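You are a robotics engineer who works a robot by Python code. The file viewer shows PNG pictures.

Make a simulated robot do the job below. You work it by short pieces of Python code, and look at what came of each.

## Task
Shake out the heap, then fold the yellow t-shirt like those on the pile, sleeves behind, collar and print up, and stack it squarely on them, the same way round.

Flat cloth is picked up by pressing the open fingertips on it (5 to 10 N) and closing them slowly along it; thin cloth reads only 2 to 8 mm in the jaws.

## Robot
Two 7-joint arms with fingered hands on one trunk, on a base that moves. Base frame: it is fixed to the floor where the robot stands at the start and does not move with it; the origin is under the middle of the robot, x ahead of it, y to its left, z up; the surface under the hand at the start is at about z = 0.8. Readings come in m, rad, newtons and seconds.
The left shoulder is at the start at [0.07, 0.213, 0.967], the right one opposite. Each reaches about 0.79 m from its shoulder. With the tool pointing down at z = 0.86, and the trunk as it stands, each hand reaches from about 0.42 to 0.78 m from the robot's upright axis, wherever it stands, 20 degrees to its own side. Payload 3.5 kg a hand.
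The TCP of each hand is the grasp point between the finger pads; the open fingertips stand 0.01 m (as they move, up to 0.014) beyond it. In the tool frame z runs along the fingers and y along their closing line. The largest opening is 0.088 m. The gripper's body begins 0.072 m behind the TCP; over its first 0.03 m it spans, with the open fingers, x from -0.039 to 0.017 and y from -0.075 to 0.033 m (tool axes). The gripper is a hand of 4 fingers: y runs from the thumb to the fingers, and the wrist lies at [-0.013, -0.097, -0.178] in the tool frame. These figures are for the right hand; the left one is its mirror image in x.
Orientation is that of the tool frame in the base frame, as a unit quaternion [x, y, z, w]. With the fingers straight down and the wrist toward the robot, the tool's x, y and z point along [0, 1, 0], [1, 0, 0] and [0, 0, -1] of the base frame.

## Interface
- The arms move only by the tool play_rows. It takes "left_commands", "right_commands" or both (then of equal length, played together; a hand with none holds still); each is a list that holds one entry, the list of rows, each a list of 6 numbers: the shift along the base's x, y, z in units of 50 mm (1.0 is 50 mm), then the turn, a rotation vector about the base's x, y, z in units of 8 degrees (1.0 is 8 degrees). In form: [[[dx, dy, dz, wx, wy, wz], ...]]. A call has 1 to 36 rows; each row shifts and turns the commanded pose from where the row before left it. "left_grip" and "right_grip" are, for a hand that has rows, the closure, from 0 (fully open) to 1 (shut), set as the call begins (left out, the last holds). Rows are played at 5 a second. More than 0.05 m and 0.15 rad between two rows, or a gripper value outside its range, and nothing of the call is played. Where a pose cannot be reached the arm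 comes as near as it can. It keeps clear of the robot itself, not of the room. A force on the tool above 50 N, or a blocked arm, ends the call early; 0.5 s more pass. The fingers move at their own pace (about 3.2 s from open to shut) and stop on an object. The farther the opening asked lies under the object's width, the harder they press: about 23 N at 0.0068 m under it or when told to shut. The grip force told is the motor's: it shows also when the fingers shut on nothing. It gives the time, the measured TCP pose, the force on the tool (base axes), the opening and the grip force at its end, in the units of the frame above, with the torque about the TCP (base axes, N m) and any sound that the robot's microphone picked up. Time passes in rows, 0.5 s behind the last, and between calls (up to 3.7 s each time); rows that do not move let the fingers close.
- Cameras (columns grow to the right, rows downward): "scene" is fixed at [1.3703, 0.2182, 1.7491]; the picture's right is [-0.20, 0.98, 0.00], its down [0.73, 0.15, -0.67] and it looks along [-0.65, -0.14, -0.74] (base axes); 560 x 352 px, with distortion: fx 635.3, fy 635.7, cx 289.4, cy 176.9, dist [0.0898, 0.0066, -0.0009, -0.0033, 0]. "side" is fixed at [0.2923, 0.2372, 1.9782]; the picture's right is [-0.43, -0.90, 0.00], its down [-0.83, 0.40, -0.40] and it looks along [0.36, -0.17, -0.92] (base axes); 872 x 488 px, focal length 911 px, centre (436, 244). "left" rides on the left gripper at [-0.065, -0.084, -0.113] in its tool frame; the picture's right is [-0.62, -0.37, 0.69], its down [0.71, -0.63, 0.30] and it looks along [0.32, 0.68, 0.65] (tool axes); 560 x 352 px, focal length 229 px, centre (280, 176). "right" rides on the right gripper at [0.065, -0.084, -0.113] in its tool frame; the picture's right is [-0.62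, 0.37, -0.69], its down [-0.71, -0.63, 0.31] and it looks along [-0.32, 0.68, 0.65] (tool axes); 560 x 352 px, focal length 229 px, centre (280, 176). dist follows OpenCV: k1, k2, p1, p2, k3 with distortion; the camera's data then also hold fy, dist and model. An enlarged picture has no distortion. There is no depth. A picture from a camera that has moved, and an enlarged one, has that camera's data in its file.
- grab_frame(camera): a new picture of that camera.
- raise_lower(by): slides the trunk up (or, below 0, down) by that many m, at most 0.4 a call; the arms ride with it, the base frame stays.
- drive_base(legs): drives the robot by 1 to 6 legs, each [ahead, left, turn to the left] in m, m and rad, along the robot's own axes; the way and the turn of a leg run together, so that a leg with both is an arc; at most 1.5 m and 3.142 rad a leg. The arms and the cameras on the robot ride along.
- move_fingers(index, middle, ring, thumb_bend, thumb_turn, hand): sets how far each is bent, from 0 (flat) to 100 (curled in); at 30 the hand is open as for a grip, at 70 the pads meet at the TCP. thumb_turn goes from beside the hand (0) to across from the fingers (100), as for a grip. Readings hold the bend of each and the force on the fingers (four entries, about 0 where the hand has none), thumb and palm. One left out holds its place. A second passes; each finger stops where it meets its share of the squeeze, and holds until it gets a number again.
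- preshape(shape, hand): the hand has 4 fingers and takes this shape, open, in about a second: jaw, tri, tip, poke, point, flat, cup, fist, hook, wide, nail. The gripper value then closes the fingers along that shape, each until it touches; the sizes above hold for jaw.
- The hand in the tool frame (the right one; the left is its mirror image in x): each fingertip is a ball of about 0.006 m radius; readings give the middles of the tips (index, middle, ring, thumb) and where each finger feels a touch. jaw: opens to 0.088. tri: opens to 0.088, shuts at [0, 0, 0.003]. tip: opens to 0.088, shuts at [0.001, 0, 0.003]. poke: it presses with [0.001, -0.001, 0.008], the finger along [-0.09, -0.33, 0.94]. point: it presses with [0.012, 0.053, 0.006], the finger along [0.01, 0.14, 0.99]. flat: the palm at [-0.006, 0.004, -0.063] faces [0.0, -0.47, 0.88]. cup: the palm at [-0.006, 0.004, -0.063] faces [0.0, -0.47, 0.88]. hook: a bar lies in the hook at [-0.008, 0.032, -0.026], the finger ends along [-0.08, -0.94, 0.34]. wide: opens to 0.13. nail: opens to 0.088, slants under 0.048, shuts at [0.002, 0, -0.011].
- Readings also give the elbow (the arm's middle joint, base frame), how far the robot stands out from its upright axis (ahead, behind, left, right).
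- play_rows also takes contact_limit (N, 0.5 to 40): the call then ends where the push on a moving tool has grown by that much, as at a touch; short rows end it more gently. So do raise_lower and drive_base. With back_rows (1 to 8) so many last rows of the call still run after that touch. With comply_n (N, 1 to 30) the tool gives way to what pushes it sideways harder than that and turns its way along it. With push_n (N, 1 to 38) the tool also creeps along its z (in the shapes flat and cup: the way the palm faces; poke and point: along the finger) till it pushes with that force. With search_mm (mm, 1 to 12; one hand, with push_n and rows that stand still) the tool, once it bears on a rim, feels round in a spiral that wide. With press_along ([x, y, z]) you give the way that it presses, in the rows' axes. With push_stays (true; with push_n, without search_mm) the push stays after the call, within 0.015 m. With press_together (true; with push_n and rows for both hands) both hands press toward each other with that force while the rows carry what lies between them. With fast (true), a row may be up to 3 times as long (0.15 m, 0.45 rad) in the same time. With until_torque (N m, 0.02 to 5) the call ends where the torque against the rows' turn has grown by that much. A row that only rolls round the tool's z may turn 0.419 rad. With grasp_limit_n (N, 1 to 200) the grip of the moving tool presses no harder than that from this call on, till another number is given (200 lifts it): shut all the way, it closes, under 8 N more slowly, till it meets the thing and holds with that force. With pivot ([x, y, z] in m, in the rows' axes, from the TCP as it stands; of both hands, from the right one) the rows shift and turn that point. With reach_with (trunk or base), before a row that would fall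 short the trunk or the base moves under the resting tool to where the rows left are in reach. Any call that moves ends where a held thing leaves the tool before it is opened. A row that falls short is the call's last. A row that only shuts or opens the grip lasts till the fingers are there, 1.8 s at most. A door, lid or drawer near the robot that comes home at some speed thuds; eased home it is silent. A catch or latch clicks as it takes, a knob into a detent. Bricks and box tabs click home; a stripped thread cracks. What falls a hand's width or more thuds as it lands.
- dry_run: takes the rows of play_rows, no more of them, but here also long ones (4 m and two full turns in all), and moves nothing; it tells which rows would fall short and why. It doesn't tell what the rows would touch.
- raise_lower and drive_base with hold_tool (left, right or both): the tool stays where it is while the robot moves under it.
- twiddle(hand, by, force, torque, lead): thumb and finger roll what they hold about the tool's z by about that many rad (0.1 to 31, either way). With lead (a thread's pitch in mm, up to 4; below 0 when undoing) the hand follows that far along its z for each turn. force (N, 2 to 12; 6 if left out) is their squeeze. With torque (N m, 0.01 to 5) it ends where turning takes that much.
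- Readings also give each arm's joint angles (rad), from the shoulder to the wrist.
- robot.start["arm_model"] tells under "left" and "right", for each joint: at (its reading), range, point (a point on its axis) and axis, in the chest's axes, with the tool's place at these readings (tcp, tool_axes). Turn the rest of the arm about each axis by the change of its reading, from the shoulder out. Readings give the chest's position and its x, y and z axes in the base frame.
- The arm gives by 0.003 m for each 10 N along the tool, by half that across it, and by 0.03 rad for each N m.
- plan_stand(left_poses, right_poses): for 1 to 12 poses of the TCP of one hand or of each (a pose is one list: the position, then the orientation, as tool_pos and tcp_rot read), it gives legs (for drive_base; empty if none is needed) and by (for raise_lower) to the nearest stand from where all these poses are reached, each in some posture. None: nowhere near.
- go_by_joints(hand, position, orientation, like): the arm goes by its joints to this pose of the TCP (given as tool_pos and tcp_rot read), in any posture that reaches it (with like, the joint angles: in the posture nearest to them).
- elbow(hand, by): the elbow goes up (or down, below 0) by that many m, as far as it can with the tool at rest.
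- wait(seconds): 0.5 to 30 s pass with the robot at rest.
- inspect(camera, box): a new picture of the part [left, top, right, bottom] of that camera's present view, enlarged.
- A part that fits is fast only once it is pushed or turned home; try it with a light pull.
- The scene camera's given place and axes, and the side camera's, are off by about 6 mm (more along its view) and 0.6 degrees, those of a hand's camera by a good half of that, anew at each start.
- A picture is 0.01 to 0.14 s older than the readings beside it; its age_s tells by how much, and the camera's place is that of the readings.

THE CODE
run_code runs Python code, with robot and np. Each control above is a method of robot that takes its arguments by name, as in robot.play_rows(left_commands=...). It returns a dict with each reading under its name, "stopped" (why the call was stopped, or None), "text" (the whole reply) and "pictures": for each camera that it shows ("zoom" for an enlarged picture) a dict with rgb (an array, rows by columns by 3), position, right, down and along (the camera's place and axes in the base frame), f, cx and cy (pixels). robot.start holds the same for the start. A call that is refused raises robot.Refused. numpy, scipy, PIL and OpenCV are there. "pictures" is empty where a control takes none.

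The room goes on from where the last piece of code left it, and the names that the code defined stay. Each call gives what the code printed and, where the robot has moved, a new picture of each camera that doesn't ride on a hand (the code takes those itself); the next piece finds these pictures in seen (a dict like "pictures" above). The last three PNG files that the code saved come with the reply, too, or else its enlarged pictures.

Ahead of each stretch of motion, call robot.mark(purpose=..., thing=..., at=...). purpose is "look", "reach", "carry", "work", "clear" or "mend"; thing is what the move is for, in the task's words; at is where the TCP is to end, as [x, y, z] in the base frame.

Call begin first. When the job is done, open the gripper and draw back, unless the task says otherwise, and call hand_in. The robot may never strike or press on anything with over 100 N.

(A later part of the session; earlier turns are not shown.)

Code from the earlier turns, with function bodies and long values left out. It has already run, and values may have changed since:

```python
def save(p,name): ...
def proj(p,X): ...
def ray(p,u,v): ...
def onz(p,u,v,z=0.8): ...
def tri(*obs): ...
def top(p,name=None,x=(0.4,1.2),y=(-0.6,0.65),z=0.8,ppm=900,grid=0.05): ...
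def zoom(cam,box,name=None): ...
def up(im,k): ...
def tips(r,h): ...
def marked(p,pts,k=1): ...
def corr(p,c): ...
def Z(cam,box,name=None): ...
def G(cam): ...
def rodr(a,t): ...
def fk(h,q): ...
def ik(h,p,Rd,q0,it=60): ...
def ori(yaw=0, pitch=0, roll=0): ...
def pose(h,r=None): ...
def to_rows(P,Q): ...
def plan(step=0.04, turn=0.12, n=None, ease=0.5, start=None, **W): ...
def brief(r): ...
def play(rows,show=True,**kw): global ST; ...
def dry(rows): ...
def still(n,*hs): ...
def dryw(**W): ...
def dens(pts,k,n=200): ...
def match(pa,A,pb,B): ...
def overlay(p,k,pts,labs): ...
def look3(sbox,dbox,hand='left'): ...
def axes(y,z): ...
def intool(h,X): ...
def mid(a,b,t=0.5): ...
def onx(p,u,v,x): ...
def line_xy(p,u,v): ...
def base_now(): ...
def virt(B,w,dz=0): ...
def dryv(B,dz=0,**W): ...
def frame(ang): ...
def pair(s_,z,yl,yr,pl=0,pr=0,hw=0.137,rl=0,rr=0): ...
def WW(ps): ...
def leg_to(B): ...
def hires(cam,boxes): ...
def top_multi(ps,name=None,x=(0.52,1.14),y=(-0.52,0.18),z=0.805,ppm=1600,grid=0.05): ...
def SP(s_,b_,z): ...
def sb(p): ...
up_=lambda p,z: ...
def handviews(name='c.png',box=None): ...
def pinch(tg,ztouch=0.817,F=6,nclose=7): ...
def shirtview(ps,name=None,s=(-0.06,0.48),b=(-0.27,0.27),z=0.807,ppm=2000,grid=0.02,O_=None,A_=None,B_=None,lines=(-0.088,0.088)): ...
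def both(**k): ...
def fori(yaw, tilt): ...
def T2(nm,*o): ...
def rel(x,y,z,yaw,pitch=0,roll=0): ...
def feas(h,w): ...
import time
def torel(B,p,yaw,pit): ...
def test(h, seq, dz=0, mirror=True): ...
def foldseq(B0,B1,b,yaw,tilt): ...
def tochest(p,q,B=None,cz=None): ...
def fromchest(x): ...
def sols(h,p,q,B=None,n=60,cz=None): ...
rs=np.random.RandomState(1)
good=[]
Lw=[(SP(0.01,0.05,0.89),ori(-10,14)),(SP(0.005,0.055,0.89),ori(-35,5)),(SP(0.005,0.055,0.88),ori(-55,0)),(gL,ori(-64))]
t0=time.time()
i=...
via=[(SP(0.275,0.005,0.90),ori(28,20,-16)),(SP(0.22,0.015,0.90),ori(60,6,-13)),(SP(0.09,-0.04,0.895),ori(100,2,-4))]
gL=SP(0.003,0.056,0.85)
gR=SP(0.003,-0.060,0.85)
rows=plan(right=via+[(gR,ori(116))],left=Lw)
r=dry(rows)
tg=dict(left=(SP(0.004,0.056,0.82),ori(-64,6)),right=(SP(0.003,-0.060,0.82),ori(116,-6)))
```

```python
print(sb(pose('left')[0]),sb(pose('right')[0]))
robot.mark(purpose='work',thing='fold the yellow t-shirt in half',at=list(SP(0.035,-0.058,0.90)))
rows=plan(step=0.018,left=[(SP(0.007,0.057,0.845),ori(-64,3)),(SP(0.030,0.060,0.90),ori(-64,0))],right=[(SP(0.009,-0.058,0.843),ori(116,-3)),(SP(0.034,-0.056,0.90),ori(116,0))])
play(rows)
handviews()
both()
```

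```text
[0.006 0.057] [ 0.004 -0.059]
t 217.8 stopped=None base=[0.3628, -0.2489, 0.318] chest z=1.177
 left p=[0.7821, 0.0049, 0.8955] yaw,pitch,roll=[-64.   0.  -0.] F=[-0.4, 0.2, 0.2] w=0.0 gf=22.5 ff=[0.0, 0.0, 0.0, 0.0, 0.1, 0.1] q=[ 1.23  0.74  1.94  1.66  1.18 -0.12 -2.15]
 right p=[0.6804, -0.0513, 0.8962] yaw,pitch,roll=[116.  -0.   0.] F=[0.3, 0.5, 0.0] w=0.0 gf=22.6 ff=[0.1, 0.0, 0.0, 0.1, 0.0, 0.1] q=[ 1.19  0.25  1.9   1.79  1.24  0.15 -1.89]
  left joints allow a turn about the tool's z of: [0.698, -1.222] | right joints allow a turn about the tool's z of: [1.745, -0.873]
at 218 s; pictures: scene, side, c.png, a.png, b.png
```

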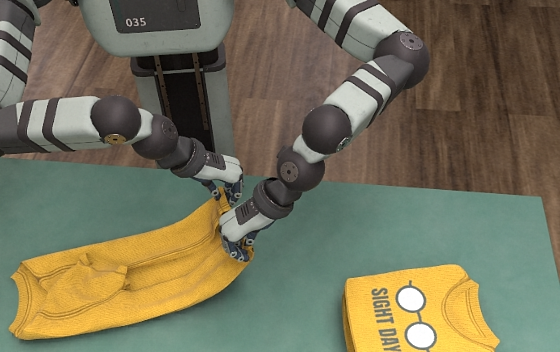

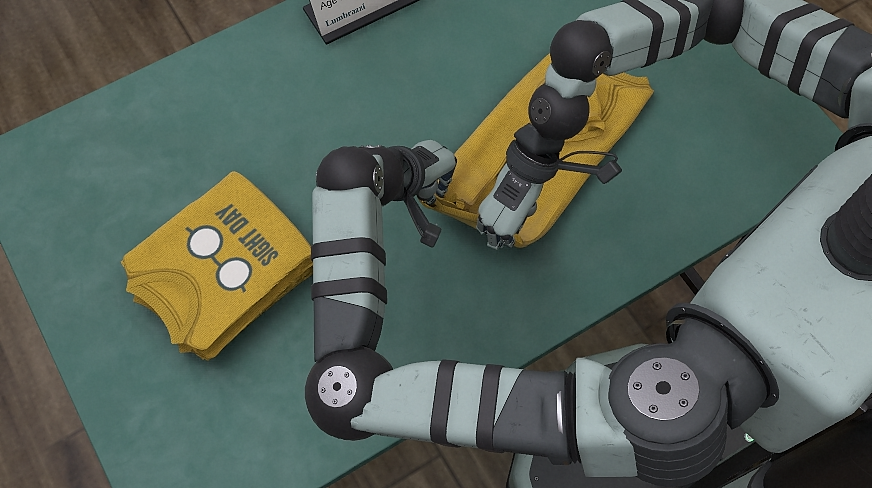

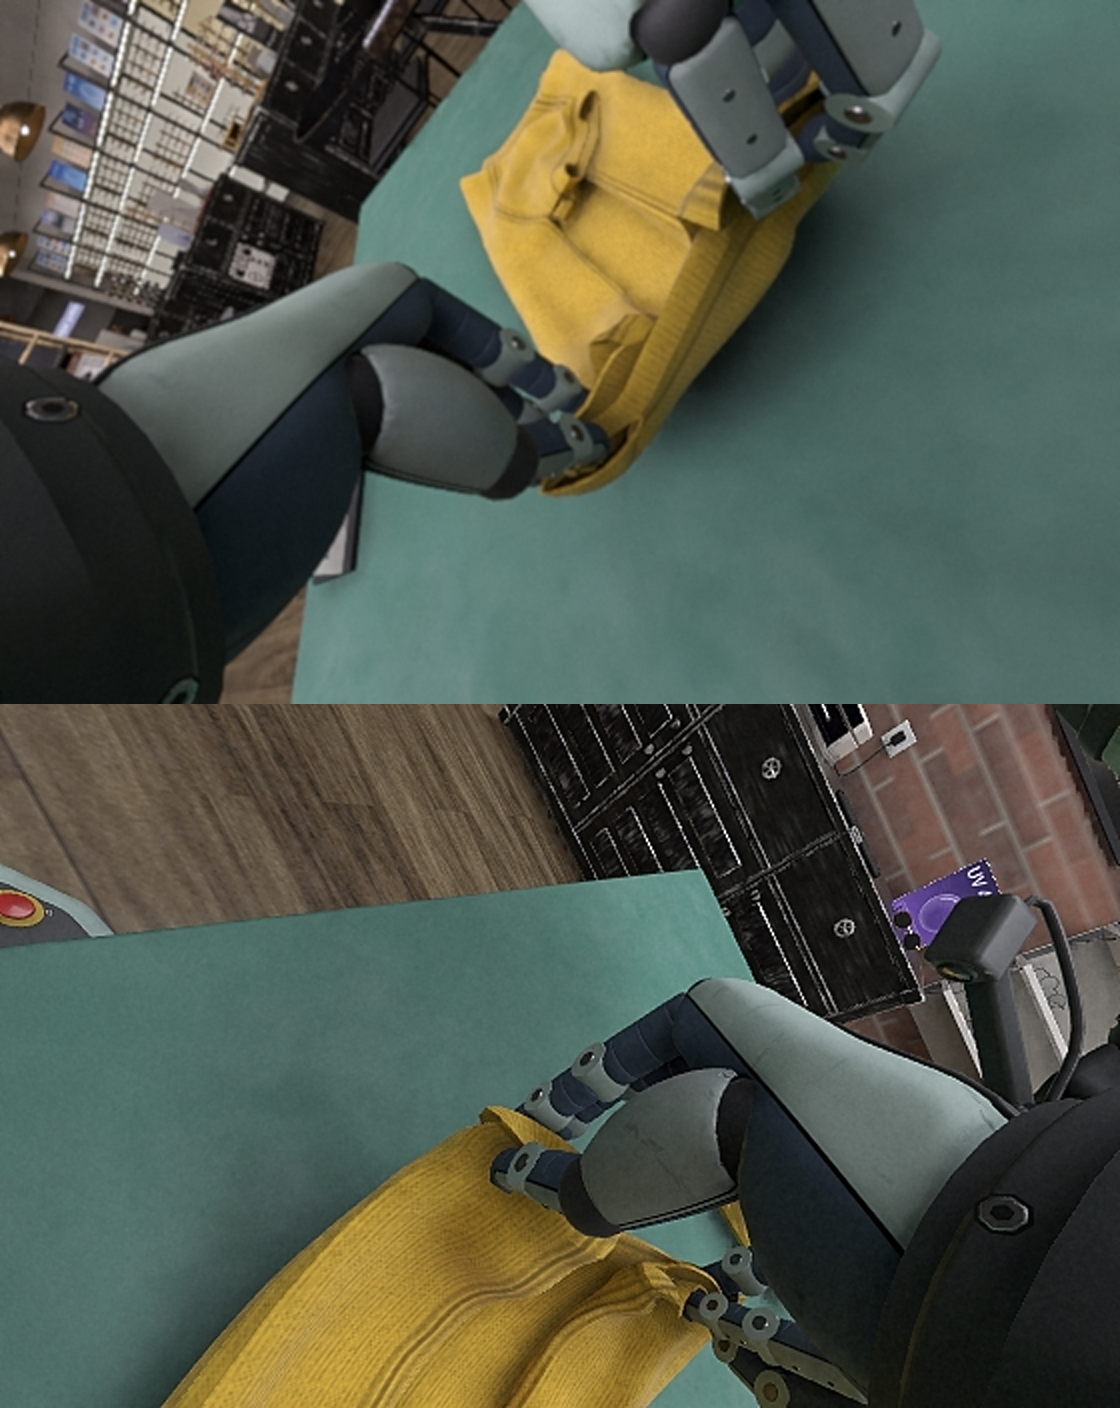

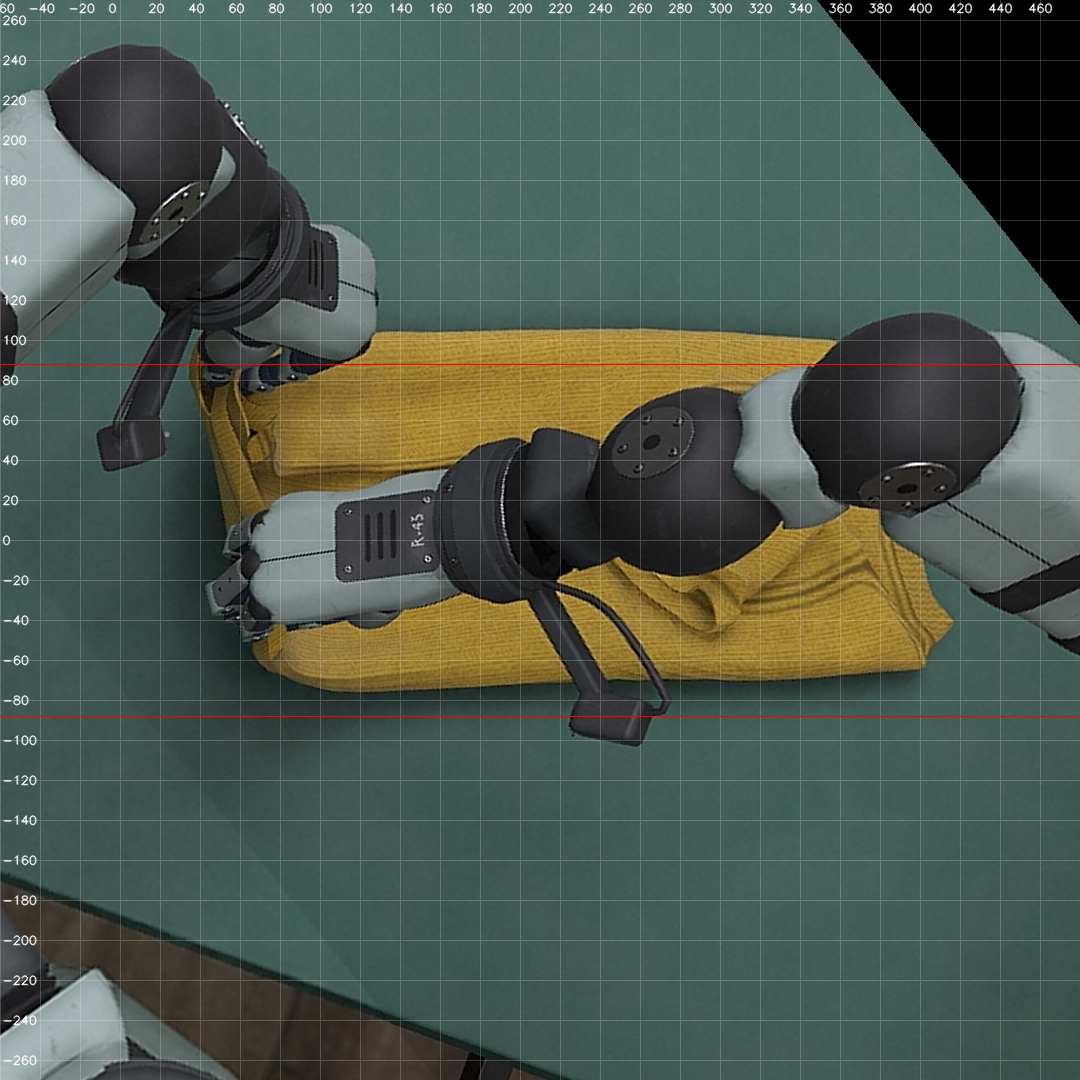

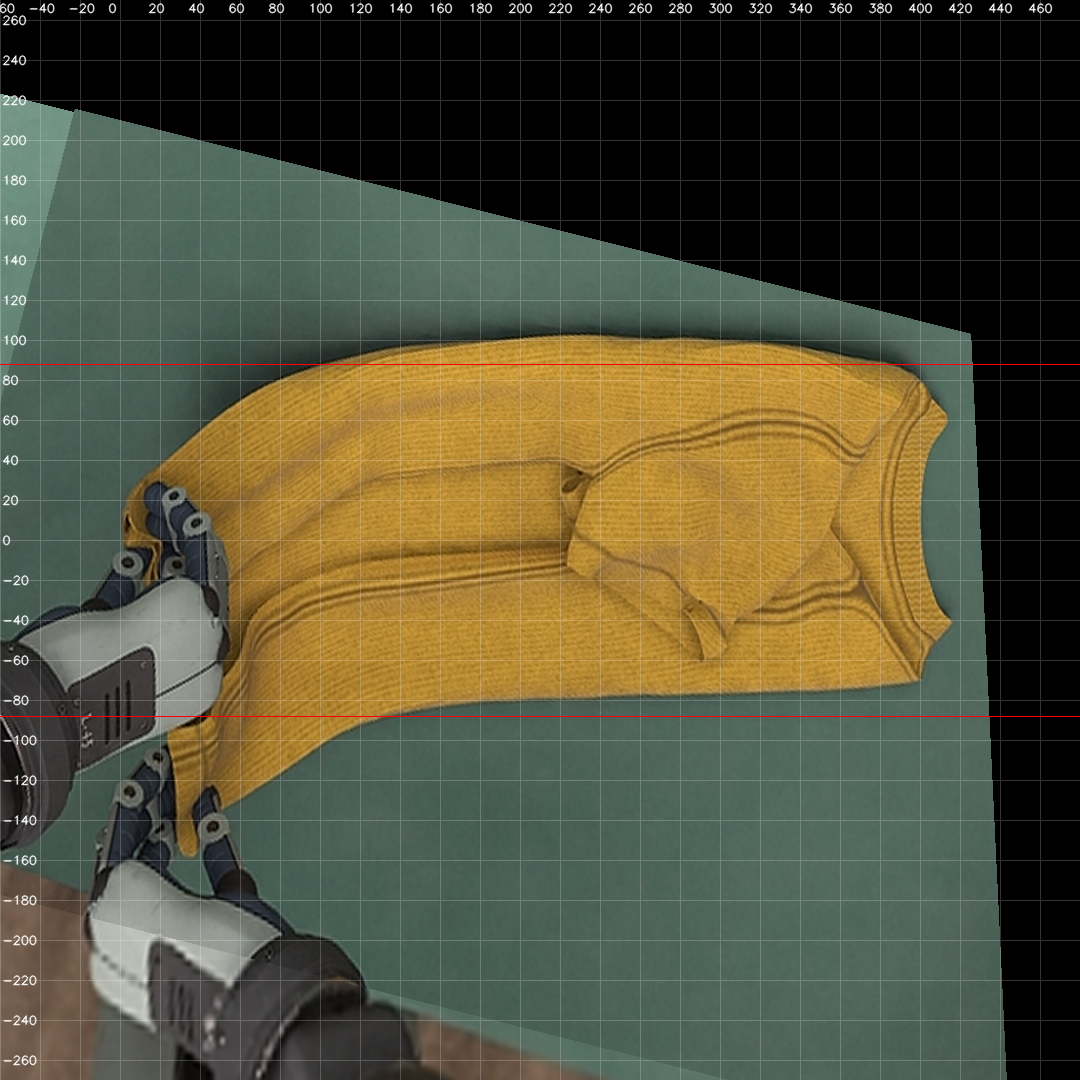

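```python
rows=plan(step=0.025,left=[(SP(0.085,0.062,0.955),ori(-64,0)),(SP(0.19,0.065,0.985),ori(-64,0))],right=[(SP(0.087,-0.054,0.955),ori(116,0)),(SP(0.19,-0.051,0.985),ori(116,0))])
r=dry(rows)
if 'fall short' not in r['text']:
    robot.mark(purpose='work',thing='fold the yellow t-shirt in half',at=list(SP(0.19,-0.051,0.985)))
    play(rows)
    handviews()
    both()
    for B1 in([0.367,-0.249,2],[0.367,-0.249,0],[0.385,-0.265,4]):
        dryv(B1,left=[(SP(0.19,0.065,0.985),ori(-64)),(SP(0.29,0.067,0.955),ori(-64,-8)),(SP(0.38,0.068,0.835),ori(-64,-20))],right=[(SP(0.19,-0.051,0.985),ori(116)),(SP(0.29,-0.049,0.955),ori(116,8)),(SP(0.38,-0.048,0.835),ori(116,20))])
```

```text
DRY 9 every row is in reach
left fingertips at the last pose, as now bent (base frame): [[0.854, -0.145, 0.981], [0.867, -0.133, 0.983], [0.878, -0.127, 0.985], [0.853, -0.132, 0.982]]
right fingertips at the last pose, as now bent (base frame): [[0.747, -0.189, 0.982], [0.757, -0.184, 0.981], [0.774, -0.178, 0.984], [0.757, -0.199, 0.983]]
t 220.7 stopped=None base=[0.3628, -0.2489, 0.318] chest z=1.176
 left p=[0.8584, -0.1396, 0.9853] yaw,pitch,roll=[-64.  -0.  -0.] F=[-0.1, -0.2, 0.3] w=0.0 gf=23.6 ff=[0.0, 0.1, 0.1, 0.0, 0.0, 0.0] q=[ 1.57  0.28  1.77  1.39  1.15 -0.16 -1.85]
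 right p=[0.753, -0.1889, 0.9851] yaw,pitch,roll=[116.   0.   0.] F=[0.2, 0.1, -0.1] w=0.0 gf=22.9 ff=[0.1, 0.0, 0.1, 0.0, 0.0, 0.0] q=[ 1.5   0.76  1.86  2.03  1.2  -0.31 -1.89]
  left joints allow a turn about the tool's z of: [1.396, -1.222] | right joints allow a turn about the tool's z of: [3.142, -0.873]
DRYV [0.367, -0.249, 2] left hand would fall short: row 3 (row 3: joint 2 at its end (1 is at the shoulder); short by 0.004 m and 0.0 rad; the last pose is in reach with the trunk moved by -0.05 m; with reach_with the robot looks for a place from which the rows are in reach)
DRYV [0.367, -0.249, 0] every row is in reach
DRYV [0.385, -0.265, 4] every row is in reach
at 221 s; pictures: scene, side, c.png, a.png, b.png
```

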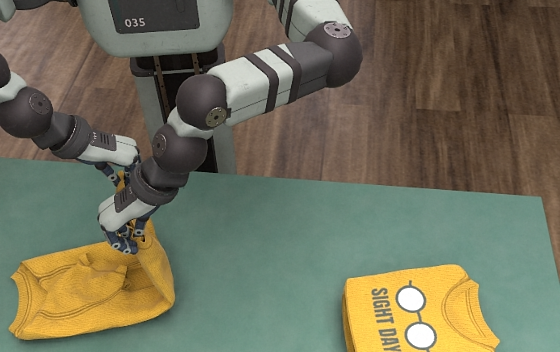

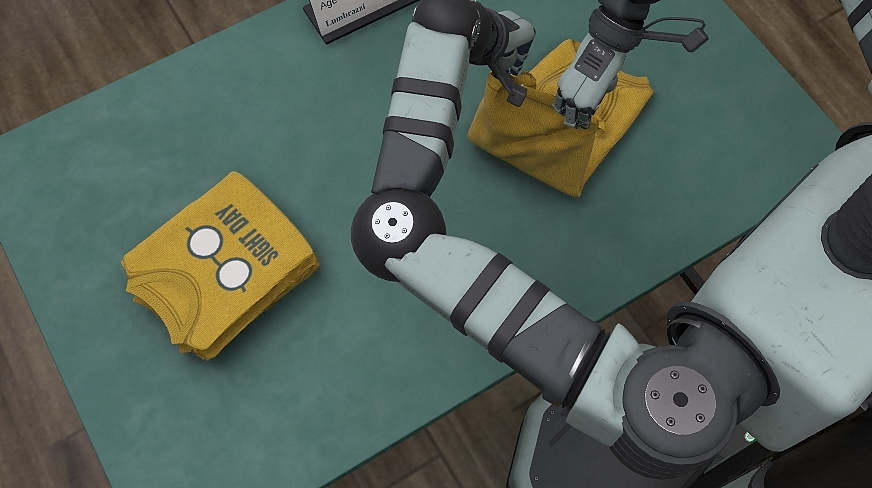

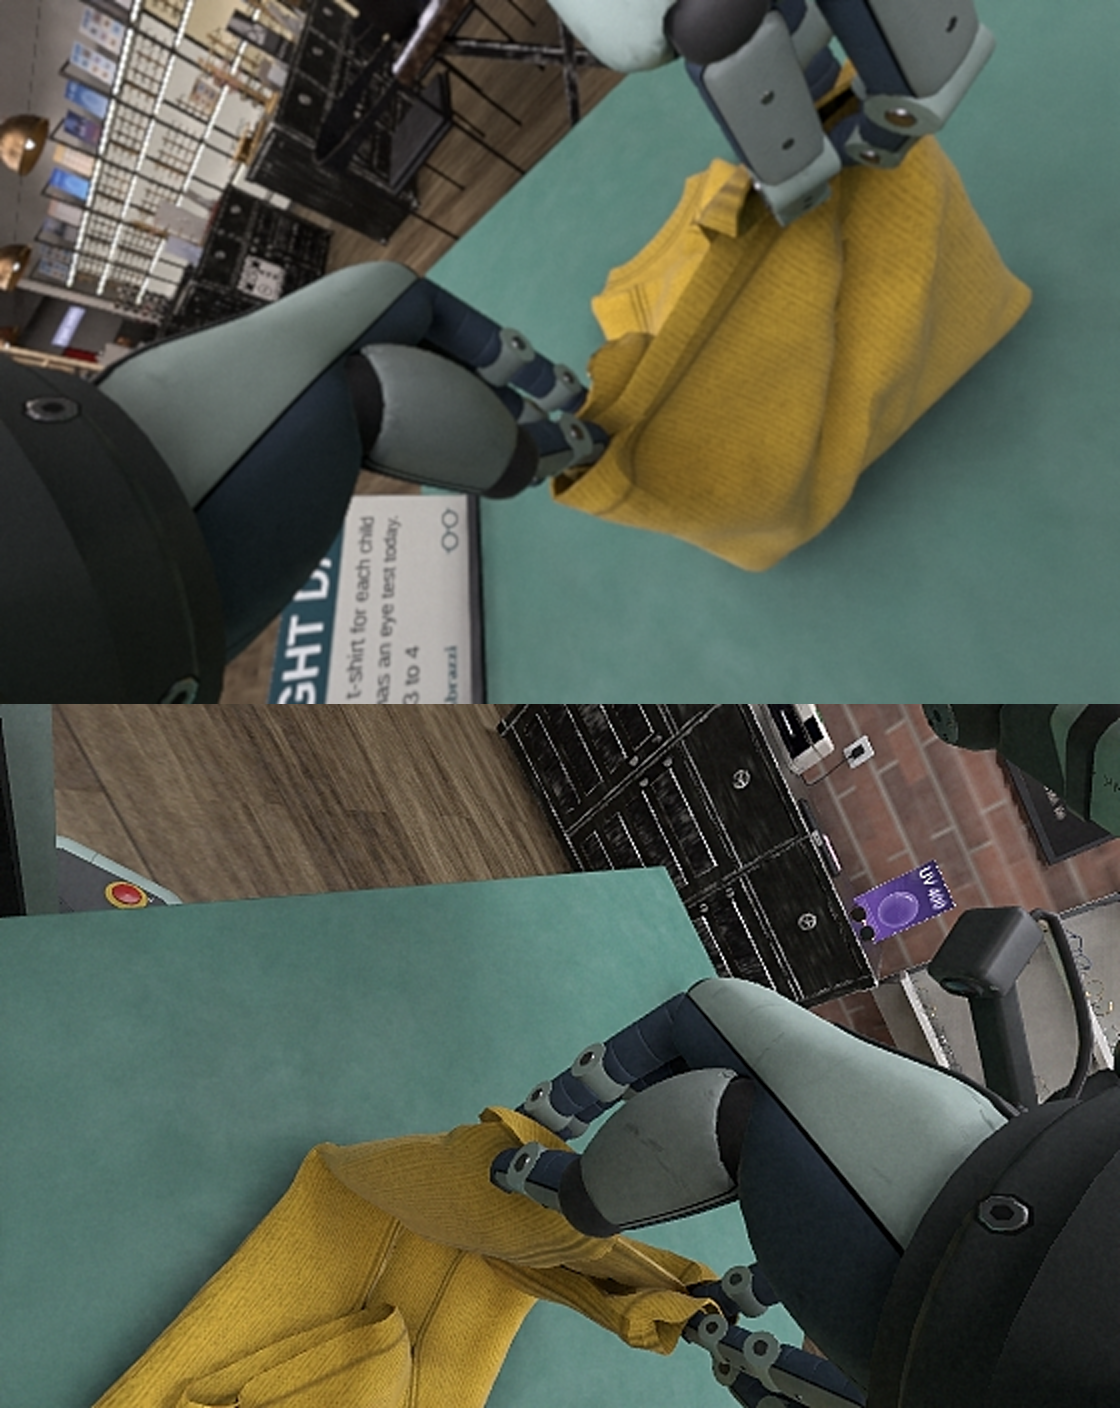

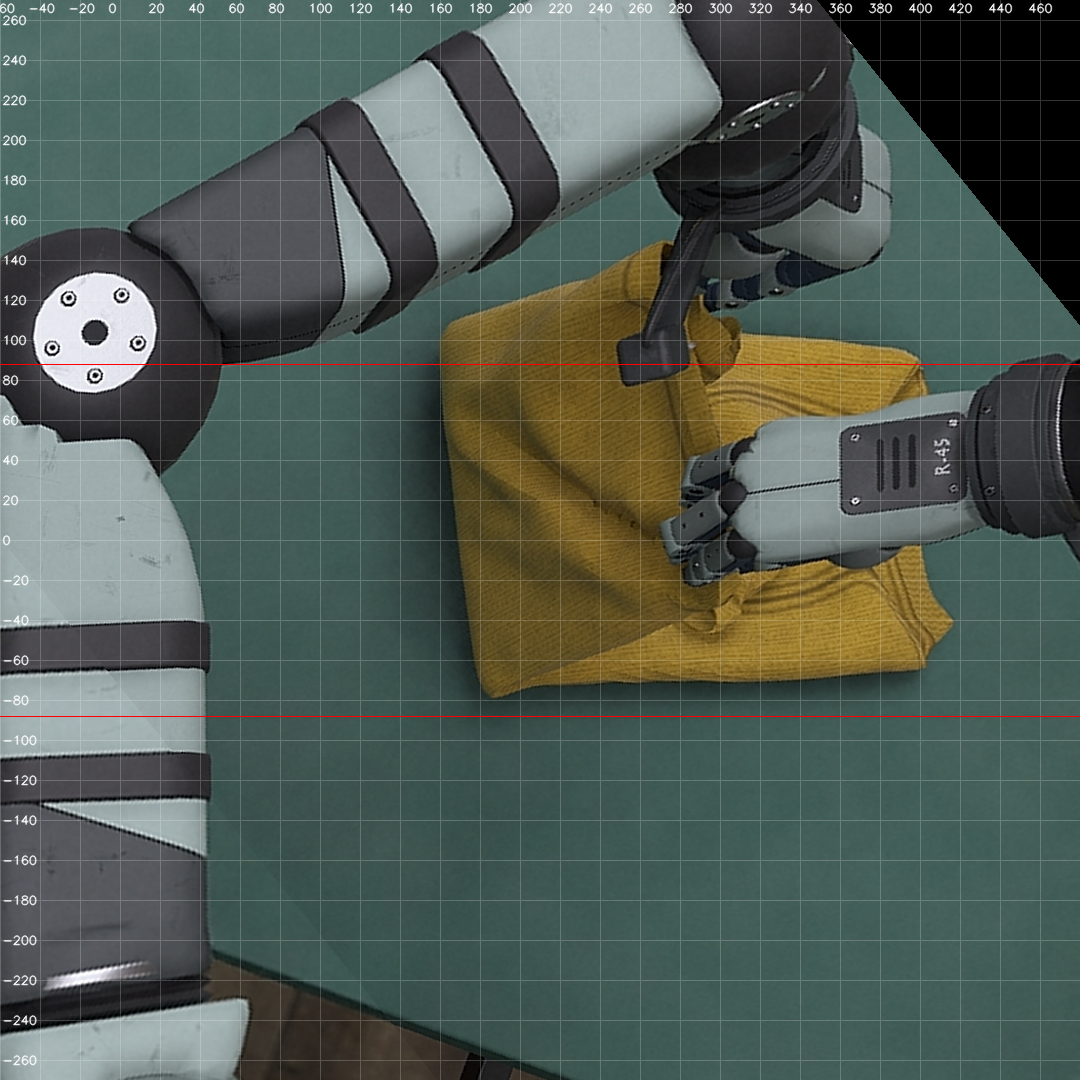

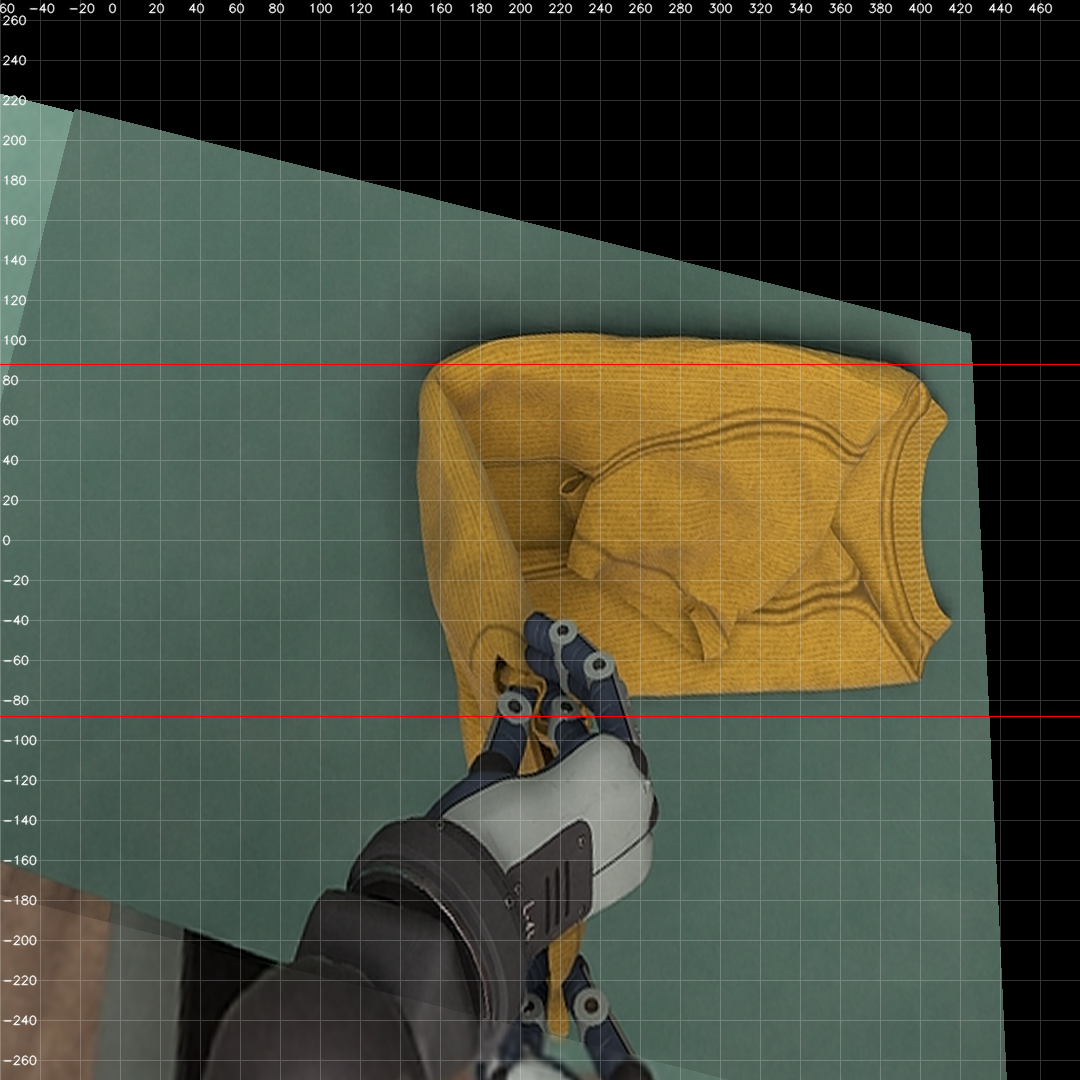

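```python
B1=[0.385,-0.266,1.5]
r=dryv(B1,left=[(SP(0.19,0.065,0.985),ori(-64)),(SP(0.30,0.067,0.965),ori(-64,-8)),(SP(0.40,0.070,0.835),ori(-64,-20))],right=[(SP(0.19,-0.051,0.985),ori(116)),(SP(0.29,-0.049,0.955),ori(116,8)),(SP(0.375,-0.048,0.835),ori(116,20))])
if 'fall short' not in r['text']:
    robot.mark(purpose='work',thing='fold the yellow t-shirt in half',at=list(pose('right')[0]))
    ST=robot.drive_base(legs=[leg_to(B1)],hold_tool='both');brief(ST)
    print(sb(pose('left')[0]),sb(pose('right')[0]),base_now())
```

```text
DRYV [0.385, -0.266, 1.5] every row is in reach
t 224.1 stopped=None base=[0.3809, -0.2637, 0.034] chest z=1.177
 left p=[0.8577, -0.1361, 0.9846] yaw,pitch,roll=[-64.  -0.  -0.] F=[-0.4, -0.2, -0.1] w=0.0 gf=23.0 ff=[0.0, 0.0, 0.0, 0.0, 0.1, 0.0] q=[ 1.46  0.83  1.92  1.86  1.2  -0.08 -1.67]
 right p=[0.7523, -0.1856, 0.9849] yaw,pitch,roll=[116.   0.   0.] F=[0.3, 0.3, 0.1] w=0.0 gf=22.7 ff=[0.0, 0.0, 0.0, 0.1, 0.1, 0.1] q=[ 1.56  0.28  1.78  1.73  1.19 -0.33 -2.01]
  
[0.188 0.066] [ 0.187 -0.05 ] [ 0.3847 -0.2659  1.765 ]
at 224 s; pictures: scene, side
```

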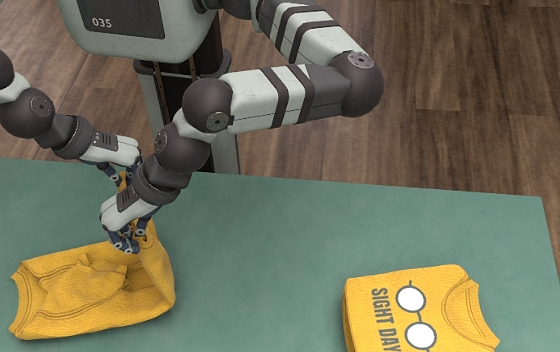

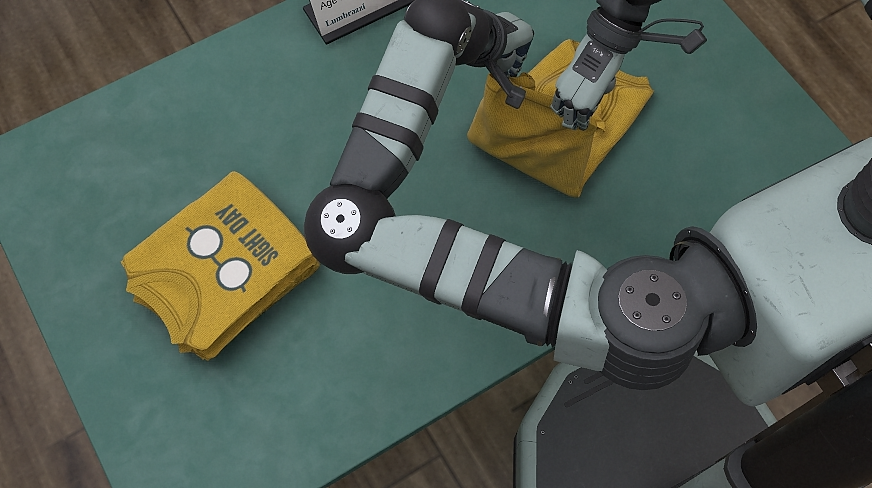

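```python
rows=plan(step=0.025,left=[(SP(0.295,0.069,0.962),ori(-64,-8)),(SP(0.362,0.071,0.898),ori(-64,-15)),(SP(0.378,0.071,0.86),ori(-64,-18))],right=[(SP(0.282,-0.049,0.956),ori(116,8)),(SP(0.346,-0.048,0.895),ori(116,15)),(SP(0.361,-0.048,0.86),ori(116,18))])
r=dry(rows)
if 'fall short' not in r['text']:
    robot.mark(purpose='work',thing='fold the yellow t-shirt in half',at=list(SP(0.365,-0.048,0.835)))
    play(rows)
    handviews()
    both(s=(0.12,0.48),b=(-0.16,0.18),ppm=2800,z=0.815)
```

```text
DRY 12 every row is in reach
left fingertips at the last pose, as now bent (base frame): [[0.94, -0.31, 0.855], [0.953, -0.299, 0.858], [0.964, -0.294, 0.86], [0.939, -0.298, 0.859]]
right fingertips at the last pose, as now bent (base frame): [[0.824, -0.342, 0.858], [0.834, -0.337, 0.857], [0.851, -0.332, 0.859], [0.835, -0.352, 0.854]]
t 227.2 stopped=None base=[0.3809, -0.2637, 0.034] chest z=1.177
 left p=[0.9462, -0.308, 0.8601] yaw,pitch,roll=[-64. -18.   0.] F=[-0.6, -0.1, -0.3] w=0.0 gf=22.9 ff=[0.0, 0.1, 0.0, 0.1, 0.0, 0.0] q=[ 1.52 -0.23  1.35  0.52  1.1  -0.27 -1.88]
 right p=[0.8306, -0.3434, 0.8593] yaw,pitch,roll=[116.  18.  -0.] F=[0.6, 0.4, 0.4] w=0.0 gf=22.5 ff=[0.1, 0.0, 0.0, 0.0, 0.0, 0.0] q=[ 1.35  0.61  1.53  1.31  1.05 -0.78 -2.77]
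  left joints allow a turn about the tool's z of: [0.0, -1.047] | right joints allow a turn about the tool's z of: [3.142, -1.396]
at 227 s; pictures: scene, side, c.png, a.png, b.png
```

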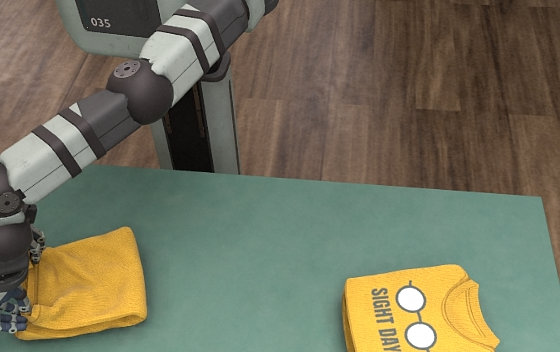

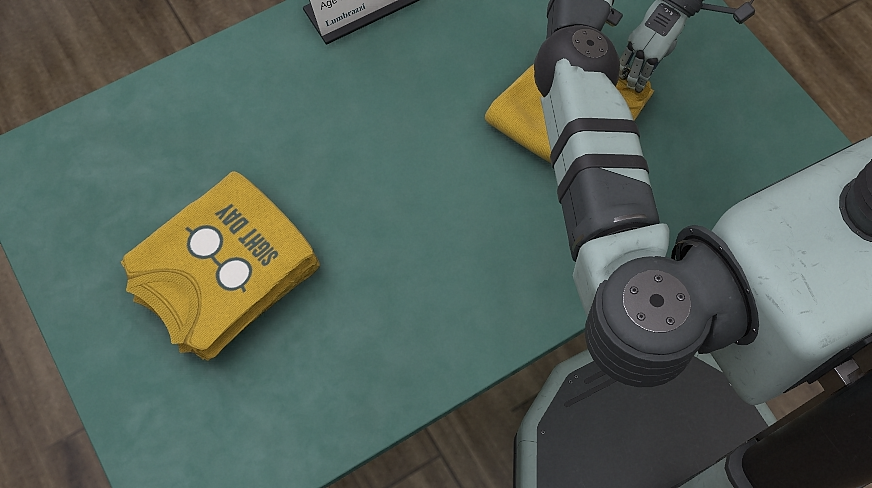

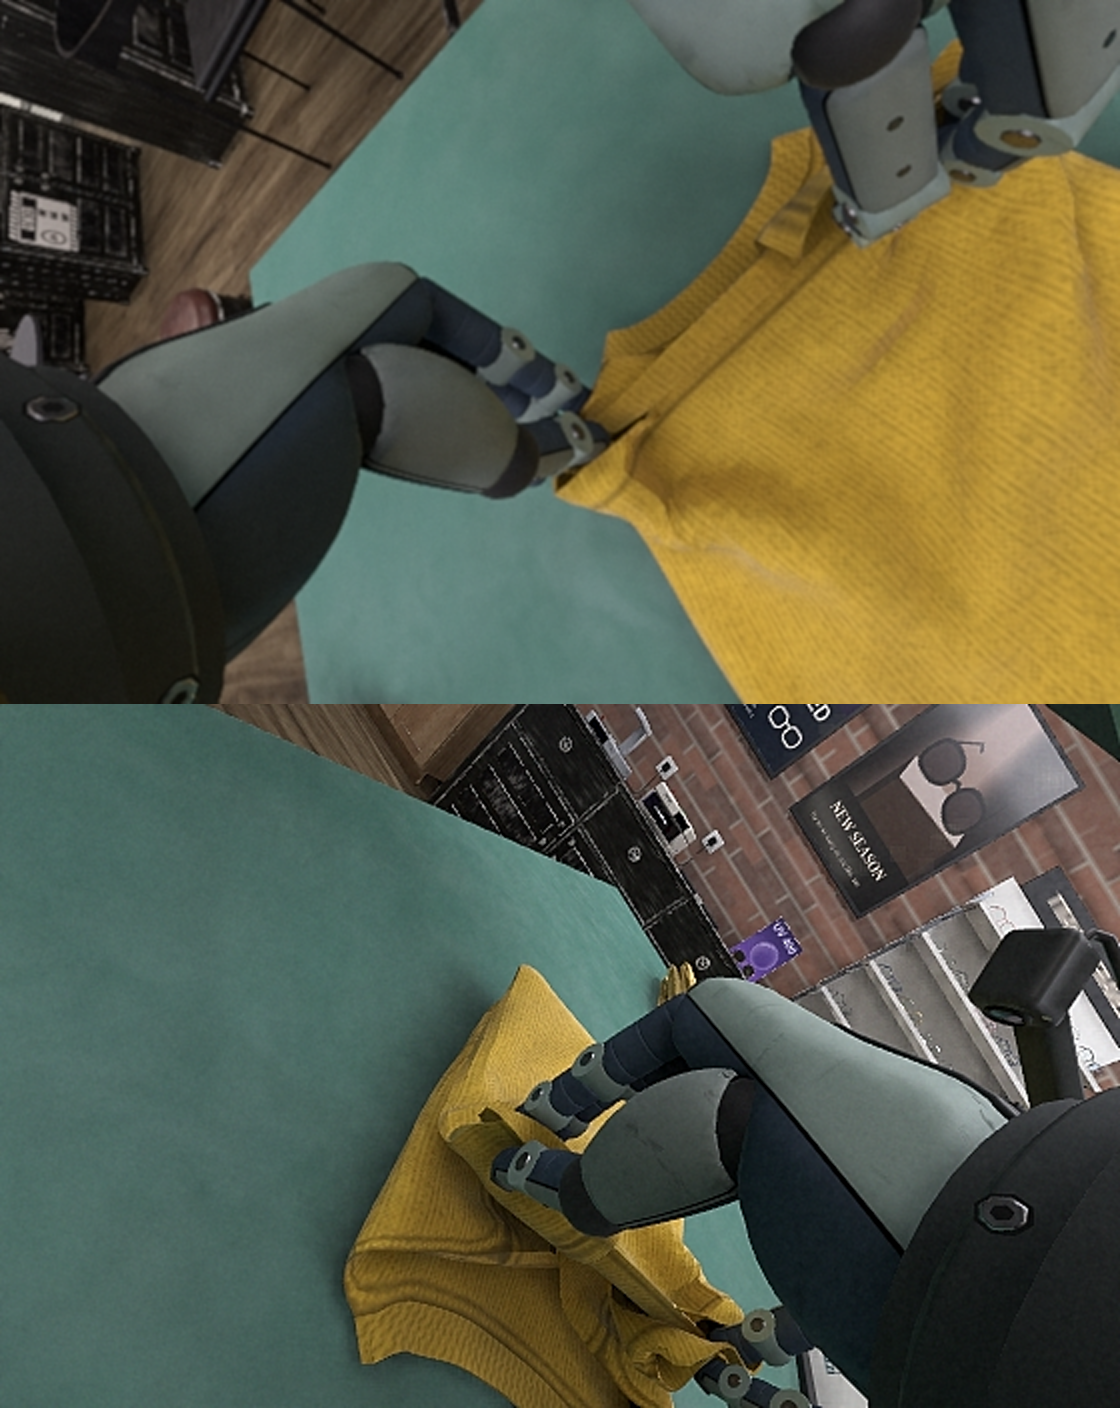

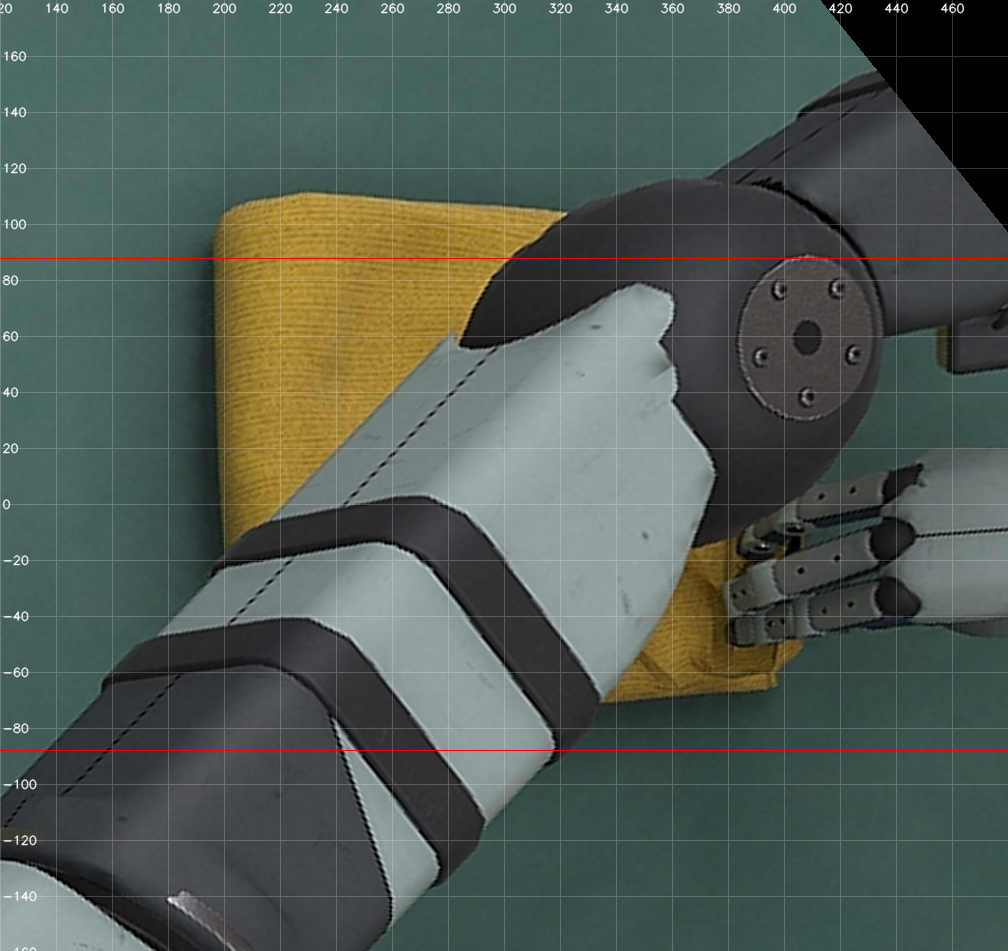

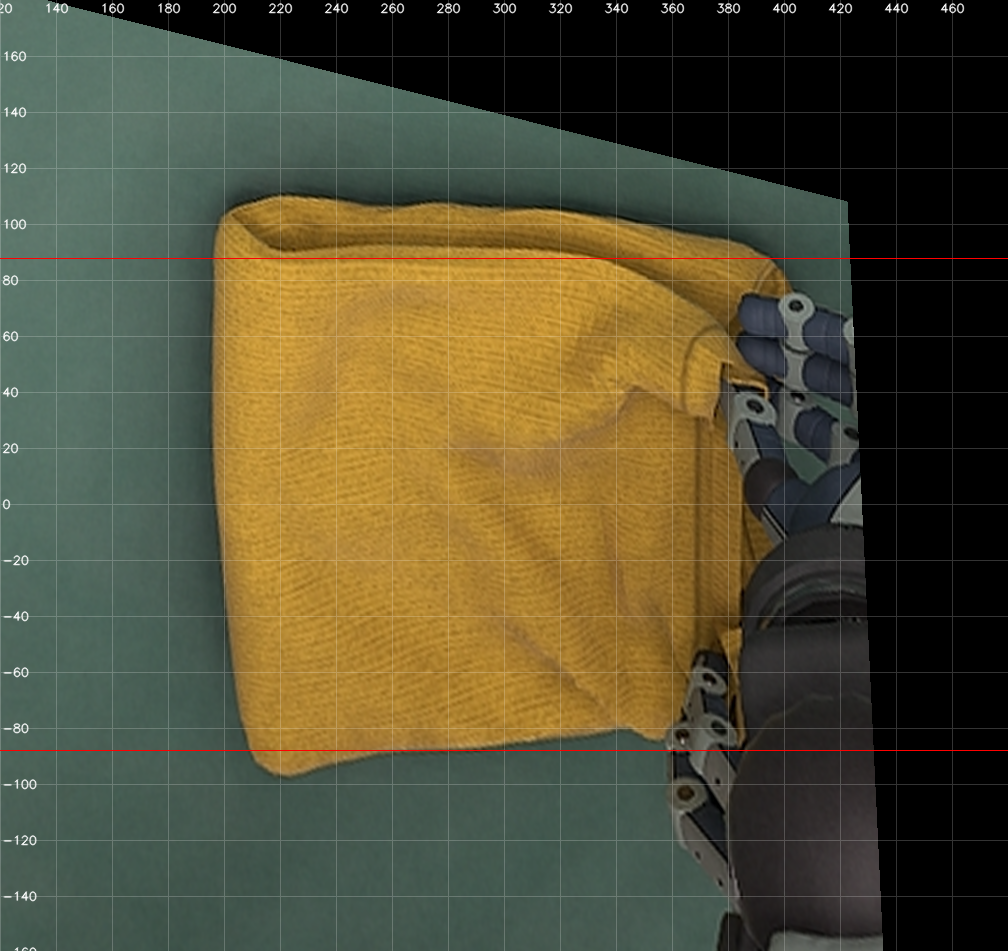

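```python
rows=plan(step=0.012,left=[(SP(0.382,0.072,0.832),ori(-64,-20))],right=[(SP(0.365,-0.049,0.832),ori(116,22))])
r=dry(rows)
if 'fall short' not in r['text']:
    play(rows,contact_limit=4,show=False);print(ST['stopped'])
    robot.mark(purpose='clear',thing='yellow t-shirt',at=list(SP(0.365,-0.049,0.832)))
    play(still(4,'left','right'),left_grip=0.68,right_grip=0.68)
    handviews()
    both(s=(0.12,0.48),b=(-0.16,0.18),ppm=2800,z=0.815)
```

```text
DRY 3 every row is in reach
left fingertips at the last pose, as now bent (base frame): [[0.941, -0.31, 0.827], [0.952, -0.301, 0.829], [0.965, -0.294, 0.832], [0.94, -0.298, 0.832]]
right fingertips at the last pose, as now bent (base frame): [[0.824, -0.344, 0.831], [0.834, -0.339, 0.83], [0.852, -0.334, 0.832], [0.834, -0.353, 0.827]]
None
t 230.9 stopped=None base=[0.3809, -0.2637, 0.034] chest z=1.177
 left p=[0.9474, -0.3081, 0.8319] yaw,pitch,roll=[-64. -20.  -0.] F=[0.3, 0.3, 0.3] w=0.0293 gf=0.1 ff=[0.1, 0.0, 0.0, 0.0, 0.0, 0.0] q=[ 1.48 -0.35  1.04  0.36  0.97 -0.51 -1.78]
 right p=[0.8308, -0.3446, 0.8329] yaw,pitch,roll=[116.  22.   0.] F=[0.0, 0.0, 0.3] w=0.0293 gf=0.0 ff=[0.0, 0.1, 0.0, 0.1, 0.1, 0.0] q=[ 1.34  0.58  1.39  1.21  0.91 -0.92 -2.78]
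  left joints allow a turn about the tool's z of: [0.175, 0.0] | right joints allow a turn about the tool's z of: [2.967, -1.396]
at 231 s; pictures: scene, side, c.png, a.png, b.png
```

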